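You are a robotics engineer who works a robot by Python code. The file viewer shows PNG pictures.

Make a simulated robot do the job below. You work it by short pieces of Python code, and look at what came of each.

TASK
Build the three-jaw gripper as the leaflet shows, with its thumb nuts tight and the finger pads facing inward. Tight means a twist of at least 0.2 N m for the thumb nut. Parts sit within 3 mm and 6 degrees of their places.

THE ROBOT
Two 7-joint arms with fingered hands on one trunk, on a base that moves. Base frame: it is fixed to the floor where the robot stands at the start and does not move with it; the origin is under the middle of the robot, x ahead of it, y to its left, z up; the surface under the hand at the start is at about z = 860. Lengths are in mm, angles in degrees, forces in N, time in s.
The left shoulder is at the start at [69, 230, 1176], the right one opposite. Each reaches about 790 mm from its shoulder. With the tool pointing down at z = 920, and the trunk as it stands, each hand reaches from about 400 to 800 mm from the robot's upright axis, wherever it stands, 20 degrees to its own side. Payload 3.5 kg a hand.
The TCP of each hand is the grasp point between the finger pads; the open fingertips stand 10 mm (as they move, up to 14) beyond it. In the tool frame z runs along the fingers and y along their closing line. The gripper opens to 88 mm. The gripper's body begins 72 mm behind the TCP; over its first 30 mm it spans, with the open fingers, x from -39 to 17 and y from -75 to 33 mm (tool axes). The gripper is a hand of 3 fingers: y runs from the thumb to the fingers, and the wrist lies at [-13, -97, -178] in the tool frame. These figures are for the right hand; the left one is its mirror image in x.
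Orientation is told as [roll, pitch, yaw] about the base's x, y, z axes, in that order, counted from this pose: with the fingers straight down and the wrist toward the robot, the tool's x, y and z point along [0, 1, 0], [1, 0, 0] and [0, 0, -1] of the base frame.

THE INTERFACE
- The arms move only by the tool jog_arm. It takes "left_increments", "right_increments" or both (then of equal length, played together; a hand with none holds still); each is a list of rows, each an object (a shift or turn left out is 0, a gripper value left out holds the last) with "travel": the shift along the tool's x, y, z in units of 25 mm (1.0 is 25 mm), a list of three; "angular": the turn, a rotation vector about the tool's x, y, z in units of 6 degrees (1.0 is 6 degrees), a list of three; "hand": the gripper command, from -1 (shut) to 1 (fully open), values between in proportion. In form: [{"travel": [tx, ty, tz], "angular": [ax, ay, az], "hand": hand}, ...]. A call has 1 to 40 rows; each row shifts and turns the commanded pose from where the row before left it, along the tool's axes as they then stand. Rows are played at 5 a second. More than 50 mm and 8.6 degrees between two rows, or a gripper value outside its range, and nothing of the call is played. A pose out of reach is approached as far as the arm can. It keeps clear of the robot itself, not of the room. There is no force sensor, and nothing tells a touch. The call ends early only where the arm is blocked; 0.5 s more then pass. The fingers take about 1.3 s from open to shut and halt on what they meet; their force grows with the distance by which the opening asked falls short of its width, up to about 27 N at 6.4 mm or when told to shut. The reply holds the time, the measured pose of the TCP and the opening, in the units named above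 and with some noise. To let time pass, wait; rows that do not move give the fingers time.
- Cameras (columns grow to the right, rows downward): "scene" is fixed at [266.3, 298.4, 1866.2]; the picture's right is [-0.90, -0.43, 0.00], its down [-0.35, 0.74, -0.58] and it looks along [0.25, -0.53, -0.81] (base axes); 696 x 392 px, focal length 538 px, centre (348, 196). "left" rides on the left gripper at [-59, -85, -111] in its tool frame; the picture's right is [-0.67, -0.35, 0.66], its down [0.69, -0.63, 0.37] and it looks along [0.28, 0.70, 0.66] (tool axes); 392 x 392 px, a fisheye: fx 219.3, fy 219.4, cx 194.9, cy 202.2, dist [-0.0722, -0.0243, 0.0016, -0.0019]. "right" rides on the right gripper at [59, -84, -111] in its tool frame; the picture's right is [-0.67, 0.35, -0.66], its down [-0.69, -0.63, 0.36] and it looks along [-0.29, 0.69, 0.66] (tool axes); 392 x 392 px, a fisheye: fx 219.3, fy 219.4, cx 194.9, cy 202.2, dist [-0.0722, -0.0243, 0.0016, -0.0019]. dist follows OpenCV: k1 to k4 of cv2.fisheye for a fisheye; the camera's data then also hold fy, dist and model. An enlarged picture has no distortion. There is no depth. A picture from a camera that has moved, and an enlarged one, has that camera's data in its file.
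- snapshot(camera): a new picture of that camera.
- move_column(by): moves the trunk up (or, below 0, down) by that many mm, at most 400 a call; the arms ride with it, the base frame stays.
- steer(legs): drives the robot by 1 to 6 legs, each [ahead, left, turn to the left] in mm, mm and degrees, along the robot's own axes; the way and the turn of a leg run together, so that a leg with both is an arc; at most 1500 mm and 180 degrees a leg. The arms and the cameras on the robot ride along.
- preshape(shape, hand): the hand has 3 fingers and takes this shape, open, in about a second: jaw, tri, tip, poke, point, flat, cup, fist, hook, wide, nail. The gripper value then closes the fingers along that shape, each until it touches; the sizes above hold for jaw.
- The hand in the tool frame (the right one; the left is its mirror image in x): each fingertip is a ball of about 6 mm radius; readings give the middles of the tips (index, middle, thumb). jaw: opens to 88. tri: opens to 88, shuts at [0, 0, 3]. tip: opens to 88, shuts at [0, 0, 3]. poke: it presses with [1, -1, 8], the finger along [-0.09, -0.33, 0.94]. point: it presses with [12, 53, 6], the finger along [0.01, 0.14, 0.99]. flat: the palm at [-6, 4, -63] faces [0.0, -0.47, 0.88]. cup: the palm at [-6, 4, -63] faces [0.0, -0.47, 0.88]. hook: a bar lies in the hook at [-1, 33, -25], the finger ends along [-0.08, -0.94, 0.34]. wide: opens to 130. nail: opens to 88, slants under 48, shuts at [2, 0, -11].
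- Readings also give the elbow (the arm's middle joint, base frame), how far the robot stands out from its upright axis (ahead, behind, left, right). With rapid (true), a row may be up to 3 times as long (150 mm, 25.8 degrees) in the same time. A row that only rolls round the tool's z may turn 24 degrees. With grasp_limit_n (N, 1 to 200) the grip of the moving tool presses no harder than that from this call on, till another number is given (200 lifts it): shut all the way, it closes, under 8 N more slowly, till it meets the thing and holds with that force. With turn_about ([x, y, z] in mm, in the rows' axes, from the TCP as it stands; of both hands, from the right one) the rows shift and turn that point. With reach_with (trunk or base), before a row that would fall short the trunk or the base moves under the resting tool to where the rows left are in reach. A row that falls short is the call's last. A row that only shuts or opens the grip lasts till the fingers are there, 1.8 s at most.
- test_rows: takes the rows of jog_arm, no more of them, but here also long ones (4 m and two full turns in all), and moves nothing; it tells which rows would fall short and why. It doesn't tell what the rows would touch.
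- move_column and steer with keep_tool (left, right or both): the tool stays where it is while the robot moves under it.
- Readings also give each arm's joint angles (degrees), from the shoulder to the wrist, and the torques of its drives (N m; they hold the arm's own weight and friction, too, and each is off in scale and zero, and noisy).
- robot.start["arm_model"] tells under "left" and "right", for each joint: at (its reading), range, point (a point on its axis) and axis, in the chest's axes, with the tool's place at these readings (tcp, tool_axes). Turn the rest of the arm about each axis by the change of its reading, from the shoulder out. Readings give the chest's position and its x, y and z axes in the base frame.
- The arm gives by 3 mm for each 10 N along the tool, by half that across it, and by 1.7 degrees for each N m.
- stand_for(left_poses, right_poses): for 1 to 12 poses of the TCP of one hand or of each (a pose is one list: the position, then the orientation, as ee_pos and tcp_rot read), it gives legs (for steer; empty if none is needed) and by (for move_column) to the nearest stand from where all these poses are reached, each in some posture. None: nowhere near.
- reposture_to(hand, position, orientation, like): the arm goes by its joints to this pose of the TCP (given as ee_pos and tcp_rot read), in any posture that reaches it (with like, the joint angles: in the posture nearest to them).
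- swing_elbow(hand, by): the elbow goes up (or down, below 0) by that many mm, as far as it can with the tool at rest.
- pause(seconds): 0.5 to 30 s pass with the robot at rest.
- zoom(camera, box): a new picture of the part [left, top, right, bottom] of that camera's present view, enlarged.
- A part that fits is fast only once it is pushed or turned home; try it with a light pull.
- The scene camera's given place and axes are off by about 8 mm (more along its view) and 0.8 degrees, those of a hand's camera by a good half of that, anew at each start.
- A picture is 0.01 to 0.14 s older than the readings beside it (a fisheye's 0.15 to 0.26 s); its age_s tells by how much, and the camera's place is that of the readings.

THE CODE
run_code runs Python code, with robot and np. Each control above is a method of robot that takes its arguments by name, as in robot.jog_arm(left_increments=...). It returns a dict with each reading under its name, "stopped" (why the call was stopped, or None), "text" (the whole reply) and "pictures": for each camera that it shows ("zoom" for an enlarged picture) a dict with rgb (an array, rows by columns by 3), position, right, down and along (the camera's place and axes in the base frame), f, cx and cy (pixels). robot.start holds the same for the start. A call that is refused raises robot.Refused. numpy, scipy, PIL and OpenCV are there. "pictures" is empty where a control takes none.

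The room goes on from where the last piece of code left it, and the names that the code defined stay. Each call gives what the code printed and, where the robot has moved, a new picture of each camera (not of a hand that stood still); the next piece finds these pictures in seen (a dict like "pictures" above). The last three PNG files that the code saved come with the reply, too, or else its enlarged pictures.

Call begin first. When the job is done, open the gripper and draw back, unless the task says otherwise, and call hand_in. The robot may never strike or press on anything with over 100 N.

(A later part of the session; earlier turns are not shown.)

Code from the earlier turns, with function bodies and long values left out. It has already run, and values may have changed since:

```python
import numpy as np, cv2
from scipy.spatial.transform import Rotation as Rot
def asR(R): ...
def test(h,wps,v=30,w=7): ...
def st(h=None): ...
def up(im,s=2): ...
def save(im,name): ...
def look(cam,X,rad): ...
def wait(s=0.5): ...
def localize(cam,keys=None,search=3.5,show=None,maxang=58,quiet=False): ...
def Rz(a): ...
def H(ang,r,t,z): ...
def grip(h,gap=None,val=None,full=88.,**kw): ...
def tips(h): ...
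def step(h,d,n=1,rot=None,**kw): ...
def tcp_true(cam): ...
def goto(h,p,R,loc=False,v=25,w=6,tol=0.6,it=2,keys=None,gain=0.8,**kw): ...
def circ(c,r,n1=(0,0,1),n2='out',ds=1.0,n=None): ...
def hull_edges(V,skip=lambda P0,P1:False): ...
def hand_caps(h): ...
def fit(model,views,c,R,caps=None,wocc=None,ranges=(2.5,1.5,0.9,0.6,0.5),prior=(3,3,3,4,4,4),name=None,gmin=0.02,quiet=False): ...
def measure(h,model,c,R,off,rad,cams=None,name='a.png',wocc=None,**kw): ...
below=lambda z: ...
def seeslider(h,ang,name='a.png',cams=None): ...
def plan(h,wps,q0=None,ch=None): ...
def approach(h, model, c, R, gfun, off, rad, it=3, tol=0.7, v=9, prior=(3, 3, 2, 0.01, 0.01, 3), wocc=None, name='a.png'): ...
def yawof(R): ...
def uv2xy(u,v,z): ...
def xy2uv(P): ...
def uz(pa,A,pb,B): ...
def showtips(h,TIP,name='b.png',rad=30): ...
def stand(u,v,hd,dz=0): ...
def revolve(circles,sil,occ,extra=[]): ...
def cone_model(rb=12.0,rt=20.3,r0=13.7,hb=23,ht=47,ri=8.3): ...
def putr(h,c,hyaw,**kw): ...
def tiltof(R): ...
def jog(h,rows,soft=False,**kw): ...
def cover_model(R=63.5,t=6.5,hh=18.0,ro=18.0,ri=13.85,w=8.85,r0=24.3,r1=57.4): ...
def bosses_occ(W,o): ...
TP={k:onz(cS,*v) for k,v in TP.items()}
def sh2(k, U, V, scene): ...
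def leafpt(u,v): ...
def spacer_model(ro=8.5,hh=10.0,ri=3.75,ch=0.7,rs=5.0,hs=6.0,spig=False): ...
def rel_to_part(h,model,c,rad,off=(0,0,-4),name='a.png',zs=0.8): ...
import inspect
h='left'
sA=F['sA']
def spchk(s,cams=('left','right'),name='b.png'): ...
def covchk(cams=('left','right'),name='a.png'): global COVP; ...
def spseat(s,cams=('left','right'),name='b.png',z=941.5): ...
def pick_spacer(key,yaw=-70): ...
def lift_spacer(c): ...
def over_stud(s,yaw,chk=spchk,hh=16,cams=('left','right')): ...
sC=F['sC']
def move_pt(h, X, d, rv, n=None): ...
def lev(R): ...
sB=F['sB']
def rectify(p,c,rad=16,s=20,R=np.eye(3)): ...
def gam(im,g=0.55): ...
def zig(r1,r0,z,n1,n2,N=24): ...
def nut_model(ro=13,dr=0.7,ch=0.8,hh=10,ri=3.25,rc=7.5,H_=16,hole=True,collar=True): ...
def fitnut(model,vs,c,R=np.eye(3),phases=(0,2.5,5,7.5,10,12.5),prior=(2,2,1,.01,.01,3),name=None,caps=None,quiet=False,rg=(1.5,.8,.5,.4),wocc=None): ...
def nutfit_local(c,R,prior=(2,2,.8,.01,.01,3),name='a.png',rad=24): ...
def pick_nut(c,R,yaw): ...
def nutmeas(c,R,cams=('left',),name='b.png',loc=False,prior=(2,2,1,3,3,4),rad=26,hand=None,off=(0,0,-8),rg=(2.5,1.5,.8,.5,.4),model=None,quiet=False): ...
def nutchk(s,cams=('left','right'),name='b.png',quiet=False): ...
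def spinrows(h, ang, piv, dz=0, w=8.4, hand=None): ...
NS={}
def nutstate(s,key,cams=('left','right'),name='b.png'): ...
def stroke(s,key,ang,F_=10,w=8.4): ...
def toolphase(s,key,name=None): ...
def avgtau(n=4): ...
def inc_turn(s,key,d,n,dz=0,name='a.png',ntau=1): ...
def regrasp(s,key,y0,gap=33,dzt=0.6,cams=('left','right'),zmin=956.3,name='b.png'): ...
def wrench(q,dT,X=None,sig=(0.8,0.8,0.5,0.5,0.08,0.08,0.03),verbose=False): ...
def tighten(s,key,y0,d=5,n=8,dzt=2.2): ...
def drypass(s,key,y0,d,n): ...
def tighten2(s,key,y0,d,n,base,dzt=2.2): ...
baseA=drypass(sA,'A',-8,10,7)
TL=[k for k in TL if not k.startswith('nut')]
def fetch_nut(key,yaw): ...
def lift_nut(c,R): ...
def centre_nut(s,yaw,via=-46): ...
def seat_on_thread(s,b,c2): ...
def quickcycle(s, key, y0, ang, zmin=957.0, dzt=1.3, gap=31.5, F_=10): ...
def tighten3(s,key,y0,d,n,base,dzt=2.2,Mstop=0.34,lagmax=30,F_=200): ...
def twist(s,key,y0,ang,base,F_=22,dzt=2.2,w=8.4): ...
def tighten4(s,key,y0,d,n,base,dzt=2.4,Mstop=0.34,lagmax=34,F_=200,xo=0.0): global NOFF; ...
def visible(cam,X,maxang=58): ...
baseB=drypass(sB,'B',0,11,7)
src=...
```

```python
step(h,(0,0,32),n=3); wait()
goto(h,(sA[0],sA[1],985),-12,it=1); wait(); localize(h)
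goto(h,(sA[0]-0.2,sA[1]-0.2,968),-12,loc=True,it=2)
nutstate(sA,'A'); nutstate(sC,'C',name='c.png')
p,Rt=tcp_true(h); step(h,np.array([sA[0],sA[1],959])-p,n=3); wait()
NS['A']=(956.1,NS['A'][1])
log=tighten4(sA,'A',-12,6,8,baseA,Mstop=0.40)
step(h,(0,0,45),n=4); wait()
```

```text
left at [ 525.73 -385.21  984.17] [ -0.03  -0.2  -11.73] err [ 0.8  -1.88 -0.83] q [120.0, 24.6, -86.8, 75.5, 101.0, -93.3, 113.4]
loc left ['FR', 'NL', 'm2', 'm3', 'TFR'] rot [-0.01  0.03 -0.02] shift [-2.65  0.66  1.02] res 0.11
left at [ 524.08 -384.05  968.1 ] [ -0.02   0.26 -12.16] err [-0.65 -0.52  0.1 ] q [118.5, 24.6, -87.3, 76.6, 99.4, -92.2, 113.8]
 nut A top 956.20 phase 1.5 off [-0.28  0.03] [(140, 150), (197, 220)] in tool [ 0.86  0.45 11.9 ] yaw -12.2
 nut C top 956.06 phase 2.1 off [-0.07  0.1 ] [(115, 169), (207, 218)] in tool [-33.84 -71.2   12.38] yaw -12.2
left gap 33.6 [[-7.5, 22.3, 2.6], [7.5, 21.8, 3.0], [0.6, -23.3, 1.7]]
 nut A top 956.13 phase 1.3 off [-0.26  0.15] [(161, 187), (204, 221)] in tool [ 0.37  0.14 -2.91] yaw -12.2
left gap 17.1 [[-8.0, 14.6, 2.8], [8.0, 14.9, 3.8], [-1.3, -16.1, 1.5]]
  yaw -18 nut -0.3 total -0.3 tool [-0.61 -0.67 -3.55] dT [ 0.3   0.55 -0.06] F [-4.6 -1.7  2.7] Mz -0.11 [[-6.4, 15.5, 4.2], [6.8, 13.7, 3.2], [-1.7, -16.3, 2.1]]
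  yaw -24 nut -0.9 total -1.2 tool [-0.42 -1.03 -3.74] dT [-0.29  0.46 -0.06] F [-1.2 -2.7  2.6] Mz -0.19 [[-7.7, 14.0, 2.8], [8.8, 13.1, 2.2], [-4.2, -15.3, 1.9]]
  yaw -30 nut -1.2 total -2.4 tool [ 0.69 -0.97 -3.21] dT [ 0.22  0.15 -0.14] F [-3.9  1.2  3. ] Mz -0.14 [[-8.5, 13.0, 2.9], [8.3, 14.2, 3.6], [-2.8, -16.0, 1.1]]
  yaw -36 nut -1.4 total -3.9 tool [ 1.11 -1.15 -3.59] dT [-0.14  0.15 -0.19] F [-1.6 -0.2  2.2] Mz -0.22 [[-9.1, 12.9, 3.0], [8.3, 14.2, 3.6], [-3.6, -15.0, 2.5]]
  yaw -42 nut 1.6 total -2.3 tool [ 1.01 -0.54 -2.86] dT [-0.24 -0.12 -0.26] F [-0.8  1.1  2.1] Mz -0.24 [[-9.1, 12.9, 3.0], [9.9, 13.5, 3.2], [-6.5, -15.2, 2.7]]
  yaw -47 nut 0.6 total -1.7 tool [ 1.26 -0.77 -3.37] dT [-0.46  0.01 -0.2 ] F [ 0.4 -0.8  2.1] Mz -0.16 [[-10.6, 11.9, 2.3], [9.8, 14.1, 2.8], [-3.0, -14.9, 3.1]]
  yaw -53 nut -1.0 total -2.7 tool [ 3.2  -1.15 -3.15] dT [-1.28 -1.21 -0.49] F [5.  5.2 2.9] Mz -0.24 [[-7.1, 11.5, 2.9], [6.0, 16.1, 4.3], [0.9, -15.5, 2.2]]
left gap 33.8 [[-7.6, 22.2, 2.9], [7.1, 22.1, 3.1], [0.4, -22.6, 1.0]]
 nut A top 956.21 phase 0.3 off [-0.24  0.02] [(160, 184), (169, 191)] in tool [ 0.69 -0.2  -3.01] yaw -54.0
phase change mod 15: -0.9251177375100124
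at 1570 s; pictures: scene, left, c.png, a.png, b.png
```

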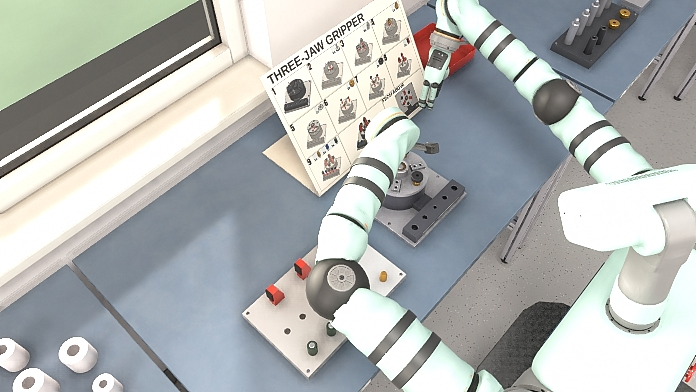

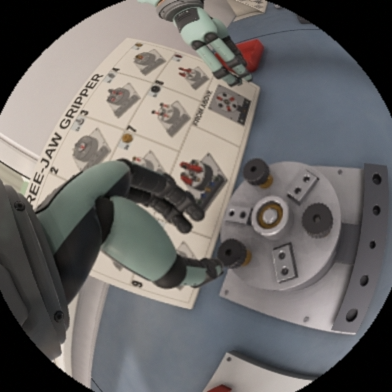

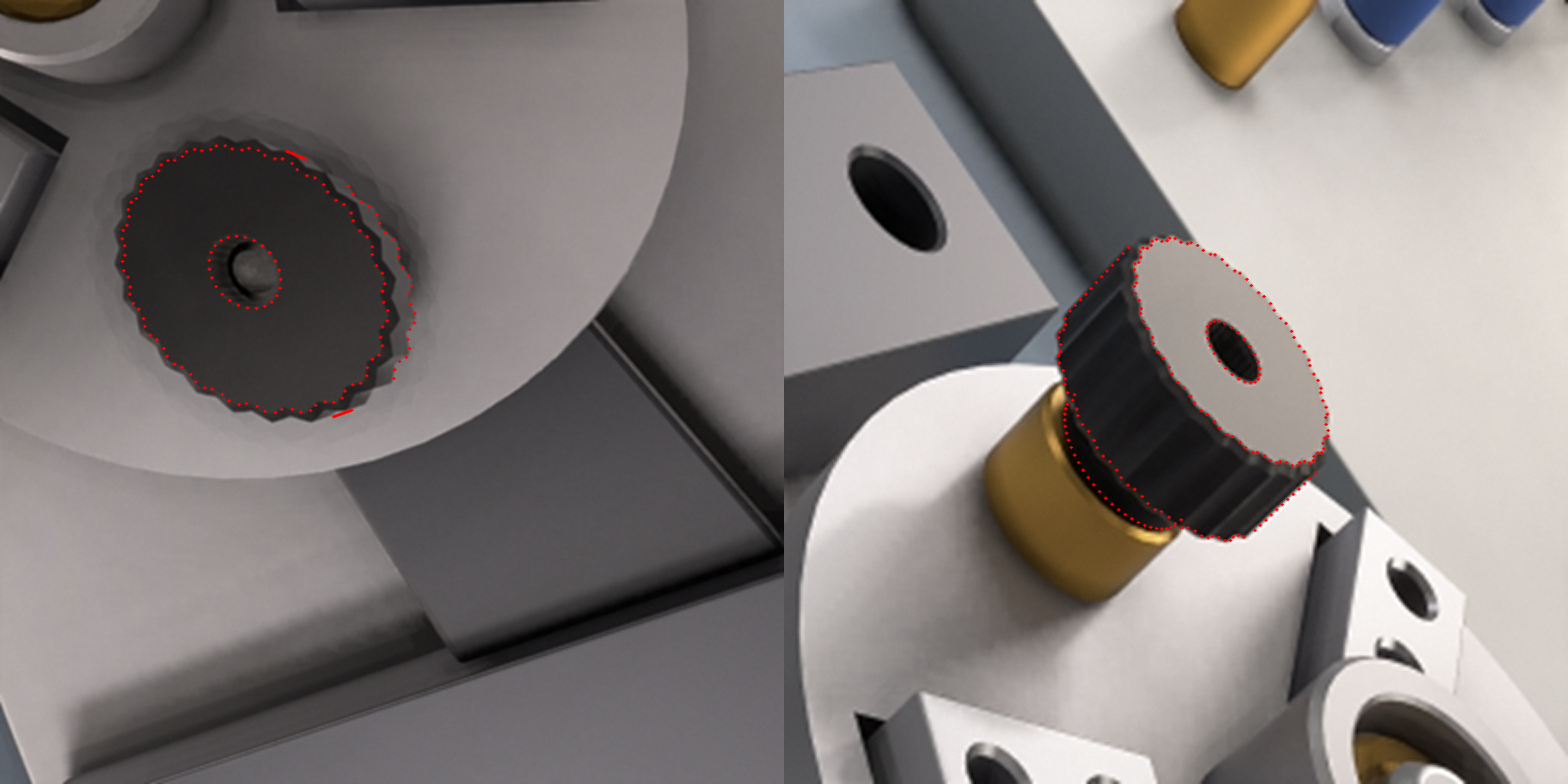

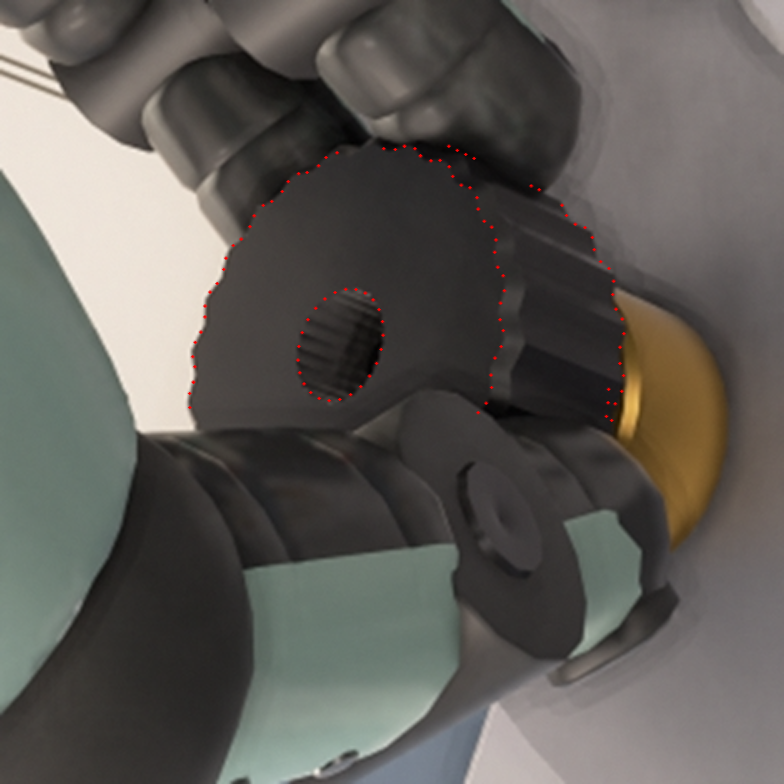

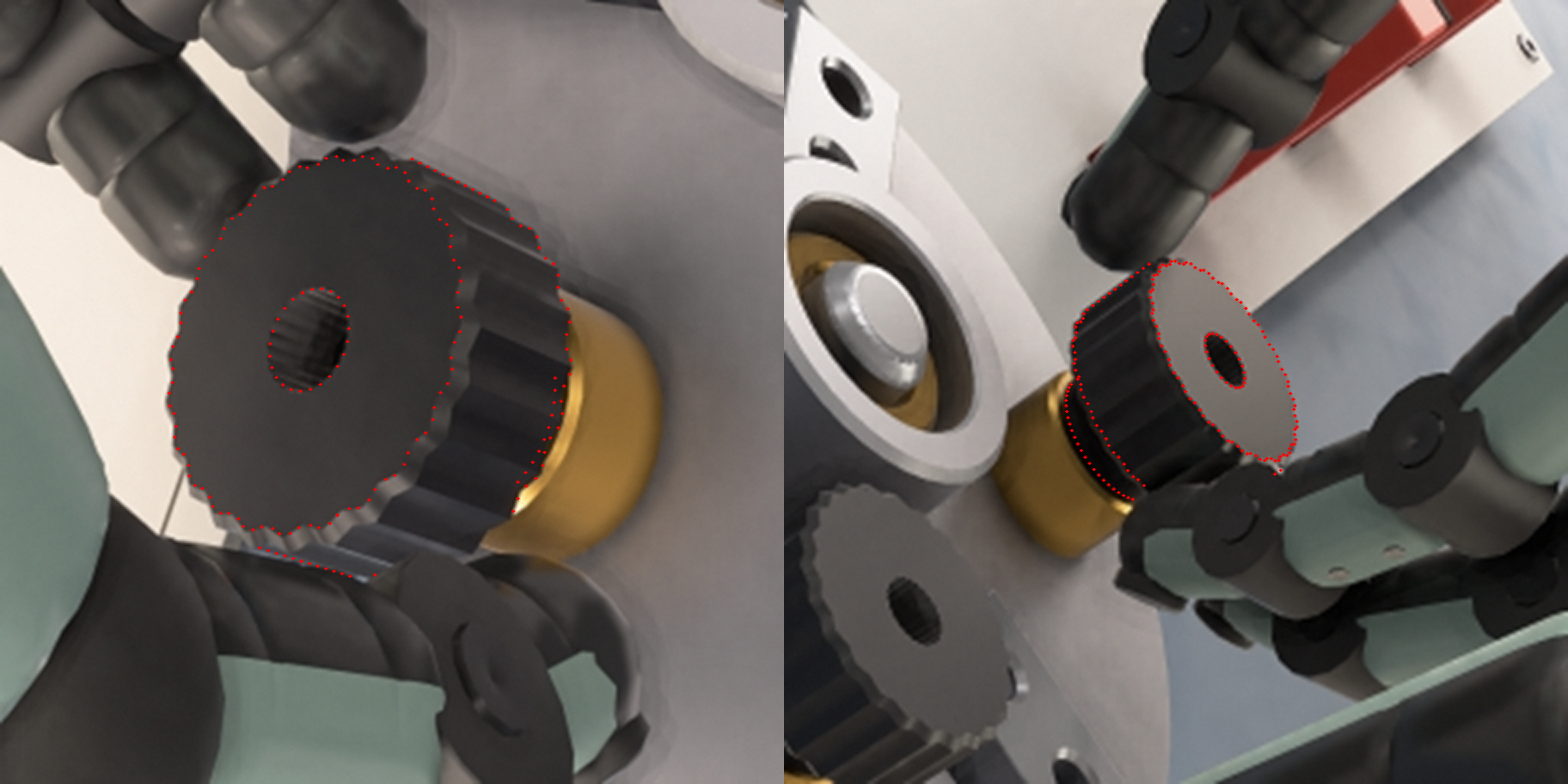

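```python
dx=Rz(-106.3)@np.array([1,0,0.])
TP['red2']=(TP['red1']+TP['red3'])/2
G={k:TP[k]+dx*8+[0,0,40] for k in ('red1','red2','red3')}
st(h)
for k in ('red2','red1'):
    g=G[k]; print(k,g)
    print(test(h,[((g[0],g[1],1010),-80),((g[0],g[1],1010),-140),((g[0],g[1],1010),-196.3),(g,-196.3)])[:700])
    plan(h,[((g[0],g[1],1010),y) for y in (-80,-110,-140,-170,-196.3)]+[(g,-196.3)])
for an,y in ((0,-106.3),(120,13.7),(-120,-46.3)):
    g=H(an,39,0,977); plan(h,[(g+[0,0,40],-50),(g+[0,0,40],y),(g,y)])
```

```text
left [523.4, -384.2, 998.2] [-0.2, -0.2, -54.1] gap 33.3 q [110.0, 33.5, -73.4, 80.1, 98.8, -74.5, 59.2] elb [432.5, -10.7, 1152.7] chest [19.6, -151.5, 1083.5]
red2 [ 573.37 -123.54  918.5 ]
left hand would fall short: row 18, 19, 20, 21, 22, 23, 24, 25, 26, 27 (row 18: joint 5 at its end (1 is at the shoulder); short by 2.0 mm and 7.0 degrees; another posture of the arm reaches the last pose; with reach_with the robot looks for a place from which the rows are in reach)
left fingertips at the last pose, as now bent (base frame): [[556.0, -109.0, 915.0], [552.0, -123.0, 915.0], [597.0, -129.0, 916.0]]
[ 573. -124. 1010.] [  0.   0. -80.] [ 79.  66. -39.  94. 127. -91.   9.] err 0.0 margin 37 elbow [ 417.  194. 1082.]
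[ 573. -124. 1010.] [   0.    0. -110.] [  80.   55.  -32.   78.  146. -117.  -11.] err 0.0 margin 18 elbow [ 435.  145. 1063.]
[ 573. -124. 1010.] [   0.    0. -140.] [  93.   51.  -50.   62.  164. -136.  -31.] err 57.4 margin 0 elbow [ 445.  106. 1105.]
[ 573. -124. 1010.] [   0.    0. -170.] [ 156.   30. -134.   57.  164. -141.  -55.] err 722.6 margin 0 elbow [ 313.  -35. 1340.]
[ 573. -124. 1010.] [  0.   0. 164.] [ 157.    8. -147.   43.  164. -158.  -82.] err 898.2 margin 0 elbow [ 275. -132. 1305.]
[ 573. -124.  919.] [  0.   0. 164.] [ 115.   36. -108.   45.  164. -152.  -87.] err 339.5 margin 0 elbow [ 436.    3. 1167.]
red1 [594.5  -51.63 918.35]
left hand would fall short: row 19, 20, 21, 22, 23, 24, 25, 26, 27, 28, 29, 30 (row 19: joint 5 at its end (1 is at the shoulder); short by 1.0 mm and 3.0 degrees; another posture of the arm reaches the last pose; with reach_with the robot looks for a place from which the rows are in reach)
left fingertips at the last pose, as now bent (base frame): [[577.0, -37.0, 915.0], [573.0, -51.0, 915.0], [618.0, -57.0, 916.0]]
[ 595.  -52. 1010.] [  0.   0. -80.] [ 71.  70. -29.  90. 133. -99.   2.] err 0.0 margin 31 elbow [ 398.  225. 1071.]
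[ 595.  -52. 1010.] [   0.    0. -110.] [  78.   63.  -33.   74.  153. -121.  -18.] err 0.0 margin 11 elbow [ 421.  184. 1075.]
[ 595.  -52. 1010.] [   0.    0. -140.] [  96.   60.  -60.   58.  164. -141.  -38.] err 146.6 margin 0 elbow [ 435.  143. 1128.]
[ 595.  -52. 1010.] [   0.    0. -170.] [ 144.   33. -147.   41.  164. -159.  -68.] err 780.8 margin 0 elbow [ 369.  -19. 1292.]
[ 595.  -52. 1010.] [  0.   0. 164.] [ 151.   19. -147.   45.  164. -157.  -91.] err 782.1 margin 0 elbow [ 322.  -86. 1305.]
[595. -52. 918.] [  0.   0. 164.] [ 115.   44. -114.   47.  164. -151.  -97.] err 324.4 margin 0 elbow [ 439.   42. 1173.]
[ 529. -426. 1017.] [  0.   0. -50.] [108.  20. -61.  65.  94. -87.  60.] err 0.0 margin 43 elbow [ 420.  -70. 1128.]
[ 529. -426. 1017.] [   0.    0. -106.] [ 108.    6.  -31.   28.  112. -102.  -17.] err 0.0 margin 26 elbow [ 388. -126. 1120.]
[ 529. -426.  977.] [   0.    0. -106.] [102.   7. -34.  33. 111. -98. -18.] err 0.0 margin 30 elbow [ 396. -116. 1089.]
[ 482. -377. 1017.] [  0.   0. -50.] [107.  32. -64.  89.  96. -90.  75.] err 0.0 margin 55 elbow [ 438.  -13. 1139.]
[ 482. -377. 1017.] [ 0.  0. 14.] [ 131.   18.  -94.   71.  123. -111.  145.] err 0.0 margin 27 elbow [ 370. -103. 1228.]
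[ 482. -377.  977.] [ 0.  0. 14.] [ 128.   17.  -96.   73.  120. -107.  146.] err 0.0 margin 26 elbow [ 377. -106. 1212.]
[ 463. -442. 1017.] [  0.   0. -50.] [111.  20. -65.  75.  94. -89.  74.] err 0.0 margin 43 elbow [ 415.  -78. 1140.]
[ 463. -442. 1017.] [  0.   0. -46.] [110.  18. -63.  75.  93. -93.  79.] err 0.0 margin 41 elbow [ 413.  -82. 1136.]
[ 463. -442.  977.] [  0.   0. -46.] [105.  18. -65.  77.  88. -91.  80.] err 0.0 margin 41 elbow [ 417.  -80. 1110.]
at 1570 s; pictures: scene
```

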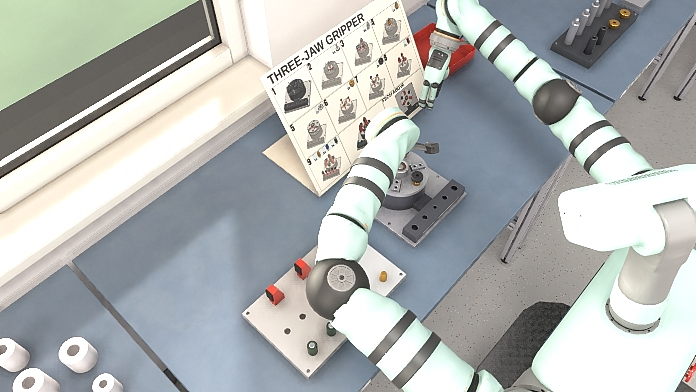

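```python
def Rlean(yaw,th): return asR(yaw)@Rot.from_euler('y',th,degrees=True).as_matrix()
for th in (-25,25):
    print('lean',th,'wrist',Rlean(-196.3,th)@np.array([13,-97,-178]))
for k in ('red2','red1'):
    g=G[k]; up_=(g[0],g[1],1010)
    for th in (-20,-30,20):
        t=test(h,[(up_,Rlean(-80,th)),(up_,Rlean(-140,th)),(up_,Rlean(-196.3,th)),(g,Rlean(-196.3,th))]); print(k,th,t[:230].split('\n')[0])
g=G['red1']
print('across length 73.7',test(h,[((g[0],g[1],1010),-30),((g[0],g[1],1010),20),((g[0],g[1],1010),73.7),(g,73.7)])[:250])
g=G['red3']; s0=H(0,39,0,977)
plan('right',[((480,-500,1040),60),((g[0],g[1],1040),20),((g[0],g[1],1010),-16.3),(g,-16.3),((g[0],g[1],1030),-16.3),(s0+[0,0,50],30),(s0+[0,0,50],73.7),(s0,73.7)])
```

```text
lean -25 wrist [  68.68 -110.74  155.83]
lean 25 wrist [110.91  33.67 166.82]
red2 -20 left hand would fall short: row 14, 15, 16, 17, 18, 19, 20, 21, 22, 23, 24, 25, 26, 27 (row 14: joint 5 at its end (1 is at the shoulder); short by 1.0 mm and 6.0 degrees; another posture of the arm reaches the last pose; with rea
red2 -30 left hand would fall short: row 12, 13, 14, 15, 16, 17, 18, 19, 20, 21, 22, 23, 24, 25, 26, 27 (row 12: joint 5 at its end (1 is at the shoulder); short by 2.0 mm and 4.0 degrees; another posture of the arm reaches the last pose; 
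red2 20 left hand would fall short: row 21, 22, 23, 24, 25, 26, 27 (row 21: joint 5 at its end (1 is at the shoulder); short by 1.0 mm and 5.0 degrees; another posture of the arm reaches the last pose; with reach_with the robot looks for 
red1 -20 left hand would fall short: row 16, 17, 18, 19, 20, 21, 22, 23, 24, 25, 26, 27, 28, 29, 30 (row 16: joint 5 at its end (1 is at the shoulder); short by 2.0 mm and 7.0 degrees; another posture of the arm reaches the last pose; with
red1 -30 left hand would fall short: row 14, 15, 16, 17, 18, 19, 20, 21, 22, 23, 24, 25, 26, 27, 28, 29, 30 (row 14: joint 5 at its end (1 is at the shoulder); short by 1.0 mm and 7.0 degrees; another posture of the arm reaches the last po
red1 20 left hand would fall short: row 23, 24, 25, 26, 27, 28, 29, 30 (row 23: joint 5 at its end (1 is at the shoulder); short by 1.0 mm and 6.0 degrees; another posture of the arm reaches the last pose; with reach_with the robot looks 
across length 73.7 every row is in reach
left fingertips at the last pose, as now bent (base frame): [[610.0, -32.0, 915.0], [595.0, -28.0, 915.0], [589.0, -73.0, 916.0]]
[ 480 -500 1040] [ 0.  0. 60.] [  81.   55.  -28.   77.  137. -115.    2.] err 0.0 margin 27 elbow [ 198. -627. 1071.]
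[ 552. -195. 1040.] [ 0.  0. 20.] [107.  24. -57.  77.  96. -94.  66.] err 0.0 margin 47 elbow [ 302. -460. 1130.]
[ 552. -195. 1010.] [  0.   0. -16.] [ 114.   19.  -71.   75.   98. -107.  113.] err 0.0 margin 42 elbow [ 305. -423. 1156.]
[ 552. -195.  919.] [  0.   0. -16.] [ 103.   17.  -72.   78.   85. -103.  115.] err 0.0 margin 40 elbow [ 310. -428. 1093.]
[ 552. -195. 1030.] [  0.   0. -16.] [ 116.   19.  -70.   74.  100. -109.  112.] err 0.0 margin 42 elbow [ 303. -420. 1167.]
[ 529. -426. 1027.] [ 0.  0. 30.] [ 88.  52. -43.  87. 111. -92.  31.] err 0.0 margin 53 elbow [ 219. -609. 1090.]
[ 529. -426. 1027.] [ 0.  0. 74.] [  89.   38.  -30.   61.  136. -121.   -8.] err 0.0 margin 28 elbow [ 261. -558. 1074.]
[ 529. -426.  977.] [ 0.  0. 74.] [  83.   38.  -30.   65.  131. -115.  -12.] err 0.0 margin 33 elbow [ 253. -564. 1042.]
at 1570 s; pictures: scene
```

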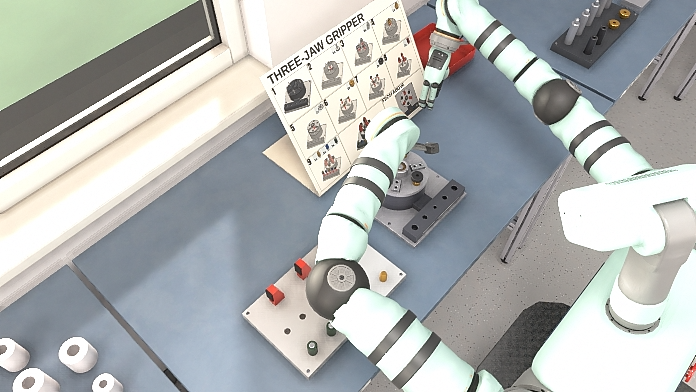

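```python
for k in ('red2','red1'):
    g=G[k]; up_=(g[0],g[1],1010)
    for th in (28,35,42):
        t=test(h,[(up_,Rlean(-80,th)),(up_,Rlean(-140,th)),(up_,Rlean(-196.3,th)),(g,Rlean(-196.3,th))]); print(k,th,t[:150].split('\n')[0])
g=G['red1']; up_=(g[0],g[1],1020); s1=H(120,39,0,977)
for th in (30,38):
    print(th); plan(h,[(up_,Rlean(y,th)) for y in (-80,-110,-140,-170,-196.3)]+[(g,Rlean(-196.3,th))])
    plan(h,[(s1+[0,0,50],Rlean(y,th)) for y in (-50,-20,13.7)]+[(s1,Rlean(13.7,th))])
print('length'); plan(h,[(up_,y) for y in (-50,0,40,73.7)]+[(g,73.7)]); plan(h,[(s1,-76.3)])
```

```text
red2 28 left hand would fall short: row 22, 23, 24, 25, 26, 27 (row 22: joint 5 at its end (1 is at the shoulder); short by 0.0 mm and 6.0 degrees; another po
red2 35 left hand would fall short: row 23, 24, 25, 26, 27 (row 23: joint 5 at its end (1 is at the shoulder); short by 2.0 mm and 6.0 degrees; another postur
red2 42 left hand would fall short: row 23, 24, 25, 26, 27 (row 23: joint 5 at its end (1 is at the shoulder); short by 2.0 mm and 5.0 degrees; another postur
red1 28 left hand would fall short: row 24, 25, 26, 27, 28, 29, 30 (row 24: joint 5 at its end (1 is at the shoulder); short by 2.0 mm and 6.0 degrees; anothe
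red1 35 left hand would fall short: row 24, 25, 26, 27, 28, 29, 30 (row 24: joint 5 at its end (1 is at the shoulder); short by 2.0 mm and 5.0 degrees; anothe
red1 42 left hand would fall short: row 25, 26, 27, 28, 29, 30 (row 25: joint 5 at its end (1 is at the shoulder); short by 1.0 mm and 6.0 degrees; another po
30
[ 595.  -52. 1020.] [ 30.   0. -80.] [ 75.  86. -44. 114. 104. -66.  -4.] err 0.0 margin 30 elbow [ 356.  272. 1124.]
[ 595.  -52. 1020.] [  30.    0. -110.] [ 60.  72. -17. 100. 129. -89. -39.] err 0.0 margin 35 elbow [ 377.  250. 1048.]
[ 595.  -52. 1020.] [  30.    0. -140.] [  68.   64.  -19.   81.  155. -118.  -57.] err 0.0 margin 9 elbow [ 406.  208. 1045.]
[ 595.  -52. 1020.] [  30.    0. -170.] [  99.   67.  -68.   58.  164. -142.  -81.] err 285.7 margin 0 elbow [ 421.  171. 1149.]
[ 595.  -52. 1020.] [ 30.   0. 164.] [ 160.   27. -147.   43.  164. -160.  -97.] err 984.6 margin 0 elbow [ 296.  -45. 1348.]
[595. -52. 918.] [ 30.   0. 164.] [ 123.   47. -127.   39.  164. -156. -111.] err 627.3 margin 0 elbow [ 428.   55. 1208.]
[ 482. -377. 1027.] [ 30.   0. -50.] [ 117.   23.  -75.   86.   94. -109.   80.] err 0.0 margin 46 elbow [ 410.  -70. 1177.]
[ 482. -377. 1027.] [ 30.   0. -20.] [ 127.   11.  -86.   65.  115. -124.  106.] err 0.0 margin 34 elbow [ 363. -130. 1201.]
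[ 482. -377. 1027.] [30.  0. 14.] [ 126.  -17.  -42.    5.   78. -142.  111.] err 37.8 margin 3 elbow [ 266. -218. 1156.]
[ 482. -377.  977.] [30.  0. 14.] [ 115.  -16.  -46.   18.   88. -155.  128.] err 9.2 margin 7 elbow [ 293. -210. 1113.]
38
[ 595.  -52. 1020.] [ 38.   0. -80.] [ 74.  89. -45. 119.  92. -61.  -1.] err 0.0 margin 25 elbow [ 349.  279. 1128.]
[ 595.  -52. 1020.] [  38.    0. -110.] [ 55.  76. -17. 105. 124. -76. -47.] err 0.0 margin 39 elbow [ 359.  271. 1054.]
[ 595.  -52. 1020.] [  38.    0. -140.] [  61.   61.  -10.   86.  150. -114.  -62.] err 0.0 margin 14 elbow [ 396.  215. 1018.]
[ 595.  -52. 1020.] [  38.    0. -170.] [  86.   66.  -48.   61.  164. -140.  -82.] err 227.0 margin 0 elbow [ 420.  186. 1107.]
[ 595.  -52. 1020.] [ 38.   0. 164.] [ 161.   31. -147.   42.  164. -160. -100.] err 1013.6 margin 0 elbow [ 298.  -22. 1354.]
[595. -52. 918.] [ 38.   0. 164.] [ 128.   47. -133.   39.  164. -156. -113.] err 726.0 margin 0 elbow [ 419.   55. 1230.]
[ 482. -377. 1027.] [ 38.   0. -50.] [ 120.   20.  -78.   85.   93. -114.   81.] err 0.0 margin 43 elbow [ 401.  -86. 1182.]
[ 482. -377. 1027.] [ 38.   0. -20.] [ 129.    6.  -90.   59.  117. -128.  103.] err 0.0 margin 29 elbow [ 345. -151. 1197.]
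[ 482. -377. 1027.] [38.  0. 14.] [ 124.  -13.  -46.   17.   80. -153.  115.] err 120.6 margin 10 elbow [ 289. -207. 1153.]
[ 482. -377.  977.] [38.  0. 14.] [ 117.  -14.  -47.   18.   79. -153.  119.] err 94.9 margin 9 elbow [ 297. -207. 1120.]
length
[ 595.  -52. 1020.] [  0.   0. -50.] [ 80.  82. -46. 103. 116. -80.  32.] err 0.0 margin 41 elbow [ 375.  252. 1123.]
[ 595.  -52. 1020.] [0. 0. 0.] [  92.   78.  -58.  111.  102. -107.  106.] err 0.0 margin 33 elbow [ 393.  223. 1145.]
[ 595.  -52. 1020.] [ 0.  0. 40.] [ 127.   68. -103.  103.  120. -114.  151.] err 0.0 margin 21 elbow [ 395.  155. 1239.]
[ 595.  -52. 1020.] [ 0.  0. 74.] [ 139.   52. -127.   87.  145. -116.  172.] err 5.0 margin 0 elbow [ 387.   76. 1282.]
[595. -52. 918.] [ 0.  0. 74.] [ 130.   49. -130.   90.  134. -101.  172.] err 12.9 margin 0 elbow [ 412.   60. 1243.]
[ 482. -377.  977.] [  0.   0. -76.] [ 98.  32. -59.  85. 101. -79.  37.] err 0.0 margin 55 elbow [ 444.   -1. 1092.]
at 1570 s; pictures: scene
```

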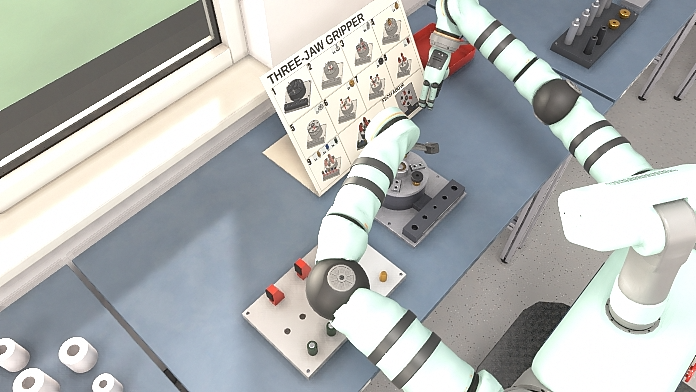

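```python
def red_model(L=24.7,W=17.4,Hh=51,kz=18,Lt=13.8,pt=3.3,pw=15.4,pz0=24,pz1=50.5,pins=None):
    V=[(x,y,z) for (x,z) in [(0,0),(L,0),(L,kz),(Lt,Hh),(0,Hh)] for y in (W/2,-W/2)]
    E1,o1=hull_edges(V)
    V=[(x,y,z) for x in (-pt,0.01) for y in (pw/2,-pw/2) for z in (pz0,pz1)]
    E2,o2=hull_edges(V)
    M=dict(E=np.vstack(E1+E2),occ=[o1,o2])
    if pins:
        x0,r,l=pins; M['sil']=[(x,0,r,-0.2,r,-l+0.7) for x in (x0,x0+14)]
        M['E']=np.vstack([M['E']]+[circ((x,0,-l+0.6),r,'out','out',ds=0.6) for x in (x0,x0+14)])
    return M
RED=red_model(); RT=Rz(-106.3)
grip(h,36,grasp_limit_n=20)
g=G['red2']
goto(h,(g[0]-40,g[1]-60,1010),-40,it=1)
goto(h,(g[0],g[1],955),-16.3,it=1); wait()
localize(h,keys=TL+['NL','FL','m1'])
v=look(h,TP['red2']+dx*10+[0,0,25],42); v1=look(h,TP['red1']+dx*10+[0,0,25],42); v3=look(h,TP['red3']+dx*10+[0,0,25],42)
c,R=fit(RED,[v],TP['red2'],RT,caps=hand_caps(h),prior=(2,2,.5,.3,.3,2),name='a.png')
save(np.hstack([up(v1['rgb'],2),up(v3['rgb'],2)]),'b.png')
```

```text
left gap 35.7 [[-7.5, 22.8, 3.2], [8.2, 24.4, 2.1], [-0.1, -24.2, 1.8]]
left at [ 532.96 -185.86 1011.63] [  0.04   0.34 -39.9 ] err [-0.41 -2.32  1.63] q [107.6, 68.8, -74.7, 112.6, 101.5, -77.8, 72.7]
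left at [ 574.06 -121.19  951.81] [ -0.3   -0.07 -16.42] err [ 0.69  2.34 -3.19] q [102.0, 73.6, -80.7, 114.8, 89.1, -81.1, 95.5]
loc left ['TFR', 'bl1', 'FL'] rot [-0.   -0.01  0.  ] shift [-1.88  1.55  1.33] res 0.11
fit [ 575.78 -116.02  878.55] rpy [   0.04   -0.29 -107.14] inl [(210, 274)] sd [0.24 0.1  0.36 0.16 0.2  0.34]
at 1575 s; pictures: scene, left, a.png, b.png
```

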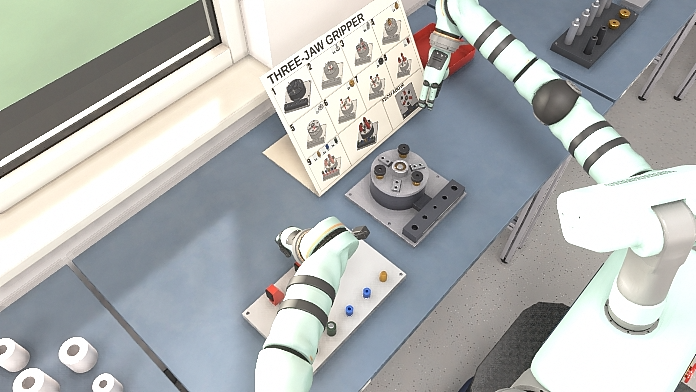

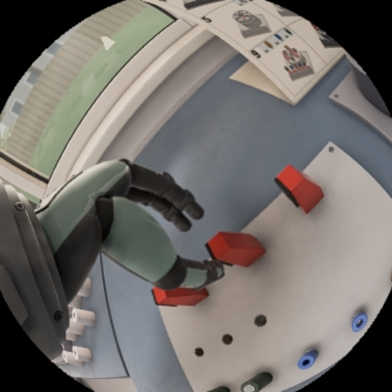

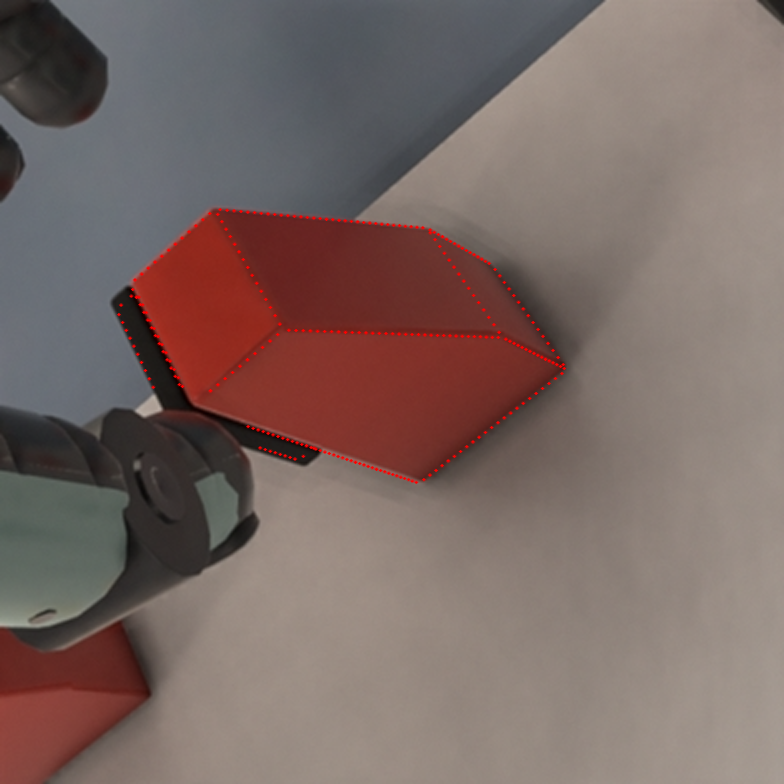

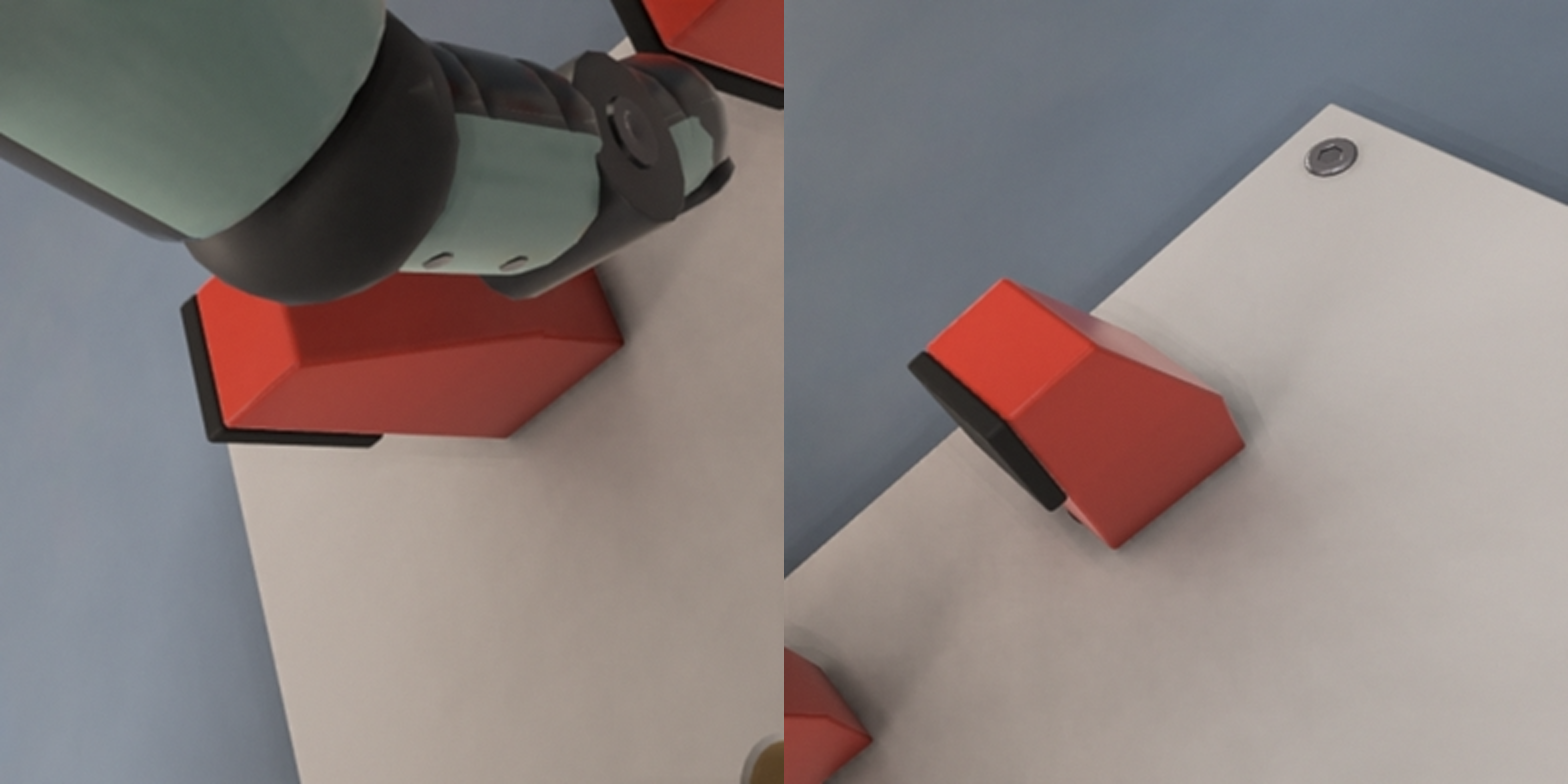

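```python
localize('right')
vr3=look('right',TP['red3']+dx*10+[0,0,25],42)
caps=hand_caps(h)
RP={'red2':(c,R)}
RP['red3']=fit(RED,[v3,vr3],TP['red3'],RT,caps=caps,prior=(2,2,.5,.3,.3,2))
RP['red1']=fit(RED,[v1],TP['red1'],RT,caps=caps,prior=(2,2,.5,.3,.3,2))
par=dict(L=24.7,W=17.4,Hh=51,kz=18,Lt=13.8,pt=3.3,pw=15.4,pz0=24,pz1=50.5)
def score(par):
    M=red_model(**par); n=0;N=0
    for k,vv in (('red2',[v]),('red3',[v3,vr3]),('red1',[v1])):
        fit(M,vv,*RP[k],caps=caps,prior=(2,2,.5,.3,.3,2),ranges=(.8,.5),quiet=True); n+=sum(i[0] for i in fit.info); N+=sum(i[1] for i in fit.info)
    return n/N
best=score(par); print(best)
for stp in (0.6,0.3):
    for k in ('pt','pw','pz0','pz1','kz','W','L','Lt','Hh'):
        for sg in (1,-1):
            imp=False
            while True:
                p2=dict(par); p2[k]+=sg*stp; s_=score(p2)
                if s_>best+0.003: best=s_; par=p2; imp=True
                else: break
            if imp: break
print(best,par); RED=red_model(**par)
RP['red3']=fit(RED,[v3,vr3],*RP['red3'],caps=caps,prior=(2,2,.5,.3,.3,2),name='a.png')
RP['red2']=fit(RED,[v],*RP['red2'],caps=caps,prior=(2,2,.5,.3,.3,2))
RP['red1']=fit(RED,[v1],*RP['red1'],caps=caps,prior=(2,2,.5,.3,.3,2))
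```

```text
loc right ['FR', 'NR', 'm1', 'm2', 'm3', 'm4', 'm5'] rot [ 0.06 -0.05  0.04] shift [ 1.23 -1.01  1.04] res 0.12
fit [ 554.65 -187.87  878.92] rpy [   0.1    -0.14 -106.2 ] inl [(270, 306), (146, 199)] sd [0.1  0.1  0.08 0.13 0.12 0.22]
Traceback (most recent call last):
  File "code182", line 6, in <module>
    RP['red1']=fit(RED,[v1],TP['red1'],RT,caps=caps,prior=(2,2,.5,.3,.3,2))
               ~~~^^^^^^^^^^^^^^^^^^^^^^^^^^^^^^^^^^^^^^^^^^^^^^^^^^^^^^^^^
  File "code54", line 85, in fit
    w=np.concatenate([o[5] for o in ob if o is not None]); cs=max(0.12,rg*0.25)
ValueError: need at least one array to concatenate
at 1575 s; pictures: 9552_zoom.png, 9553_zoom.png, 9554_zoom.png
```

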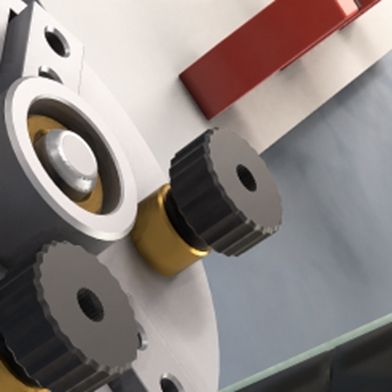

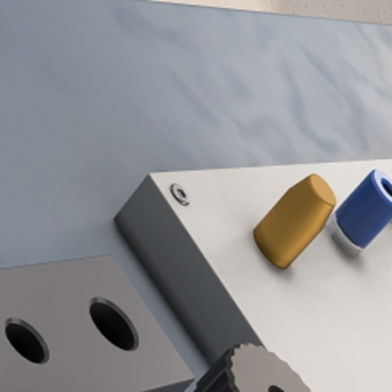

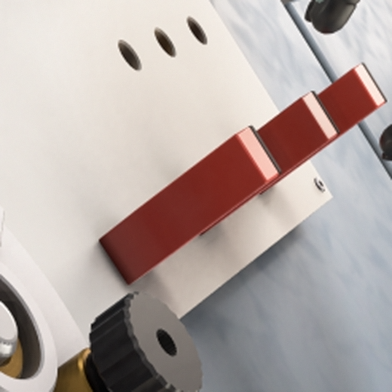

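```python
RP['red1']=fit(RED,[v1],TP['red1'],RT,prior=(2,2,.5,.3,.3,2))
par=dict(L=24.7,W=17.4,Hh=51,kz=18,Lt=13.8,pt=3.3,pw=15.4,pz0=24,pz1=50.5)
def score(par):
    M=red_model(**par); n=0;N=0
    for k,vv in (('red2',[v]),('red3',[v3,vr3]),('red1',[v1])):
        fit(M,vv,*RP[k],caps=caps if k!='red1' else None,prior=(2,2,.5,.3,.3,2),ranges=(.8,.5),quiet=True); n+=sum(i[0] for i in fit.info); N+=sum(i[1] for i in fit.info)
    return n/N
best=score(par); print(best)
for stp in (0.6,0.3):
    for k in ('pt','pw','pz0','pz1','kz','W','L','Lt','Hh'):
        for sg in (1,-1):
            imp=False
            while True:
                p2=dict(par); p2[k]+=sg*stp; s_=score(p2)
                if s_>best+0.003: best=s_; par=p2; imp=True
                else: break
            if imp: break
print(best,par); RED=red_model(**par)
RP['red3']=fit(RED,[v3,vr3],*RP['red3'],caps=caps,prior=(2,2,.5,.3,.3,2),name='a.png')
RP['red2']=fit(RED,[v],*RP['red2'],caps=caps,prior=(2,2,.5,.3,.3,2))
RP['red1']=fit(RED,[v1],*RP['red1'],prior=(2,2,.5,.3,.3,2))
```

```text
fit [597.   -44.18 878.55] rpy [   0.12   -0.2  -107.47] inl [(193, 296)] sd [0.26 0.25 0.37 0.2  0.19 0.26]
0.7581395348837209
0.81998199819982 {'L': 24.4, 'W': 17.4, 'Hh': 51.6, 'kz': 18.6, 'Lt': 13.8, 'pt': 3.5999999999999996, 'pw': 15.4, 'pz0': 24, 'pz1': 51.4}
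fit [ 554.75 -188.03  878.49] rpy [   0.29   -0.2  -106.29] inl [(274, 309), (194, 214)] sd [0.09 0.09 0.07 0.12 0.11 0.22]
fit [ 575.77 -116.36  878.12] rpy [   0.35   -0.47 -107.24] inl [(234, 278)] sd [0.22 0.09 0.34 0.14 0.19 0.32]
fit [596.88 -44.42 878.28] rpy [   0.3    -0.19 -107.31] inl [(213, 312)] sd [0.25 0.25 0.37 0.19 0.18 0.26]
at 1575 s; pictures: a.png
```

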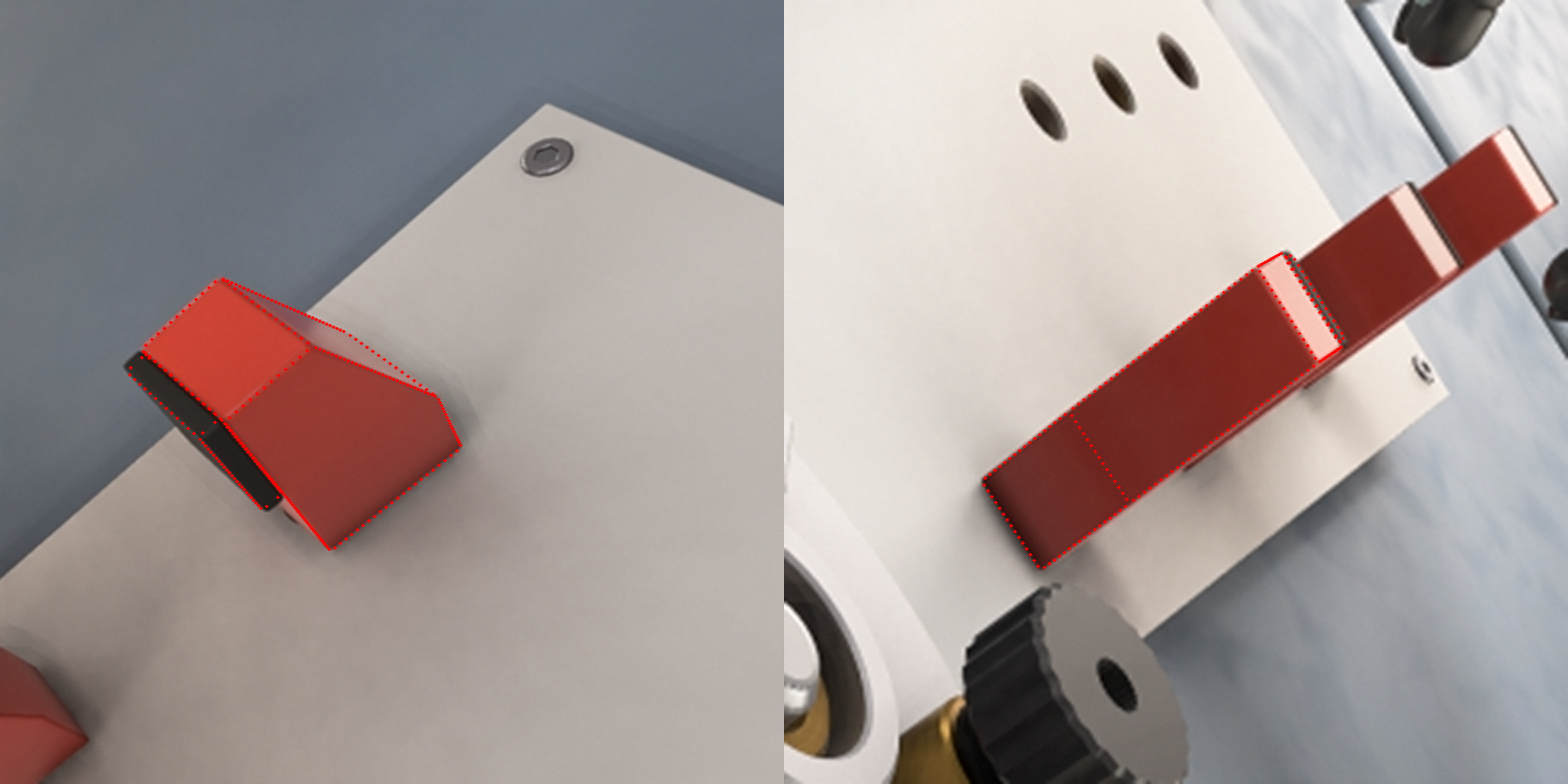

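```python
def red_gf(sgn=1,xl=9.9,zl=36):
    def gf(c,R):
        yaw=yawof(R)+90*sgn; return c+Rz(yawof(R))@np.array([xl,0,zl]),asR(yaw)
    return gf
def pick_red(h,key,gf,F_=20):
    c,R=RP[key]
    up_=lambda c,R:(gf(c,R)[0]+[0,0,22],gf(c,R)[1])
    c,R=approach(h,RED,c,R,up_,(10,0,25),40,it=1,prior=(3,3,1,.3,.3,2))
    c,R=approach(h,RED,c,R,gf,(10,0,25),40,it=3,prior=(3,3,1,.3,.3,2),tol=0.9)
    return c,R
c,R=pick_red(h,'red2',red_gf())
grip(h,val=-1,grasp_limit_n=20); wait(1.0); tips(h)
c,R=measure(h,RED,c,R,(10,0,25),40,cams=[h],name='b.png',prior=(2,2,1,2,2,3))
```

```text
approach err [ -1.35  -5.14 -15.84]
  approach err [ 0.91  1.63 -1.76]
  part [ 576.02 -115.66  877.72] [   0.36   -0.51 -107.33] [(221, 263)]
  approach err [  0.91   1.63 -23.76]
  approach err [-2.16 -1.67  1.49]
  approach err [ 0.02  0.22 -0.3 ]
  part [ 575.72 -115.63  877.97] [   0.23   -0.58 -105.09] [(212, 286)]
left gap 10.8 [[-8.2, 10.3, 4.4], [7.1, 12.5, 2.5], [0.1, -15.4, 3.7]]
left gap 9.1 [[-9.5, 10.6, 4.1], [7.1, 12.5, 2.5], [1.0, -14.3, 1.2]]
fit [ 576.71 -115.56  878.5 ] rpy [   2.03    0.19 -110.49] inl [(154, 201)] sd [0.35 0.11 0.58 0.24 0.42 0.37]
  in hand [10.21  0.06 35.71] part z in tool [  0.19  -1.92 -57.27]
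at 1581 s; pictures: scene, left, a.png, b.png
```

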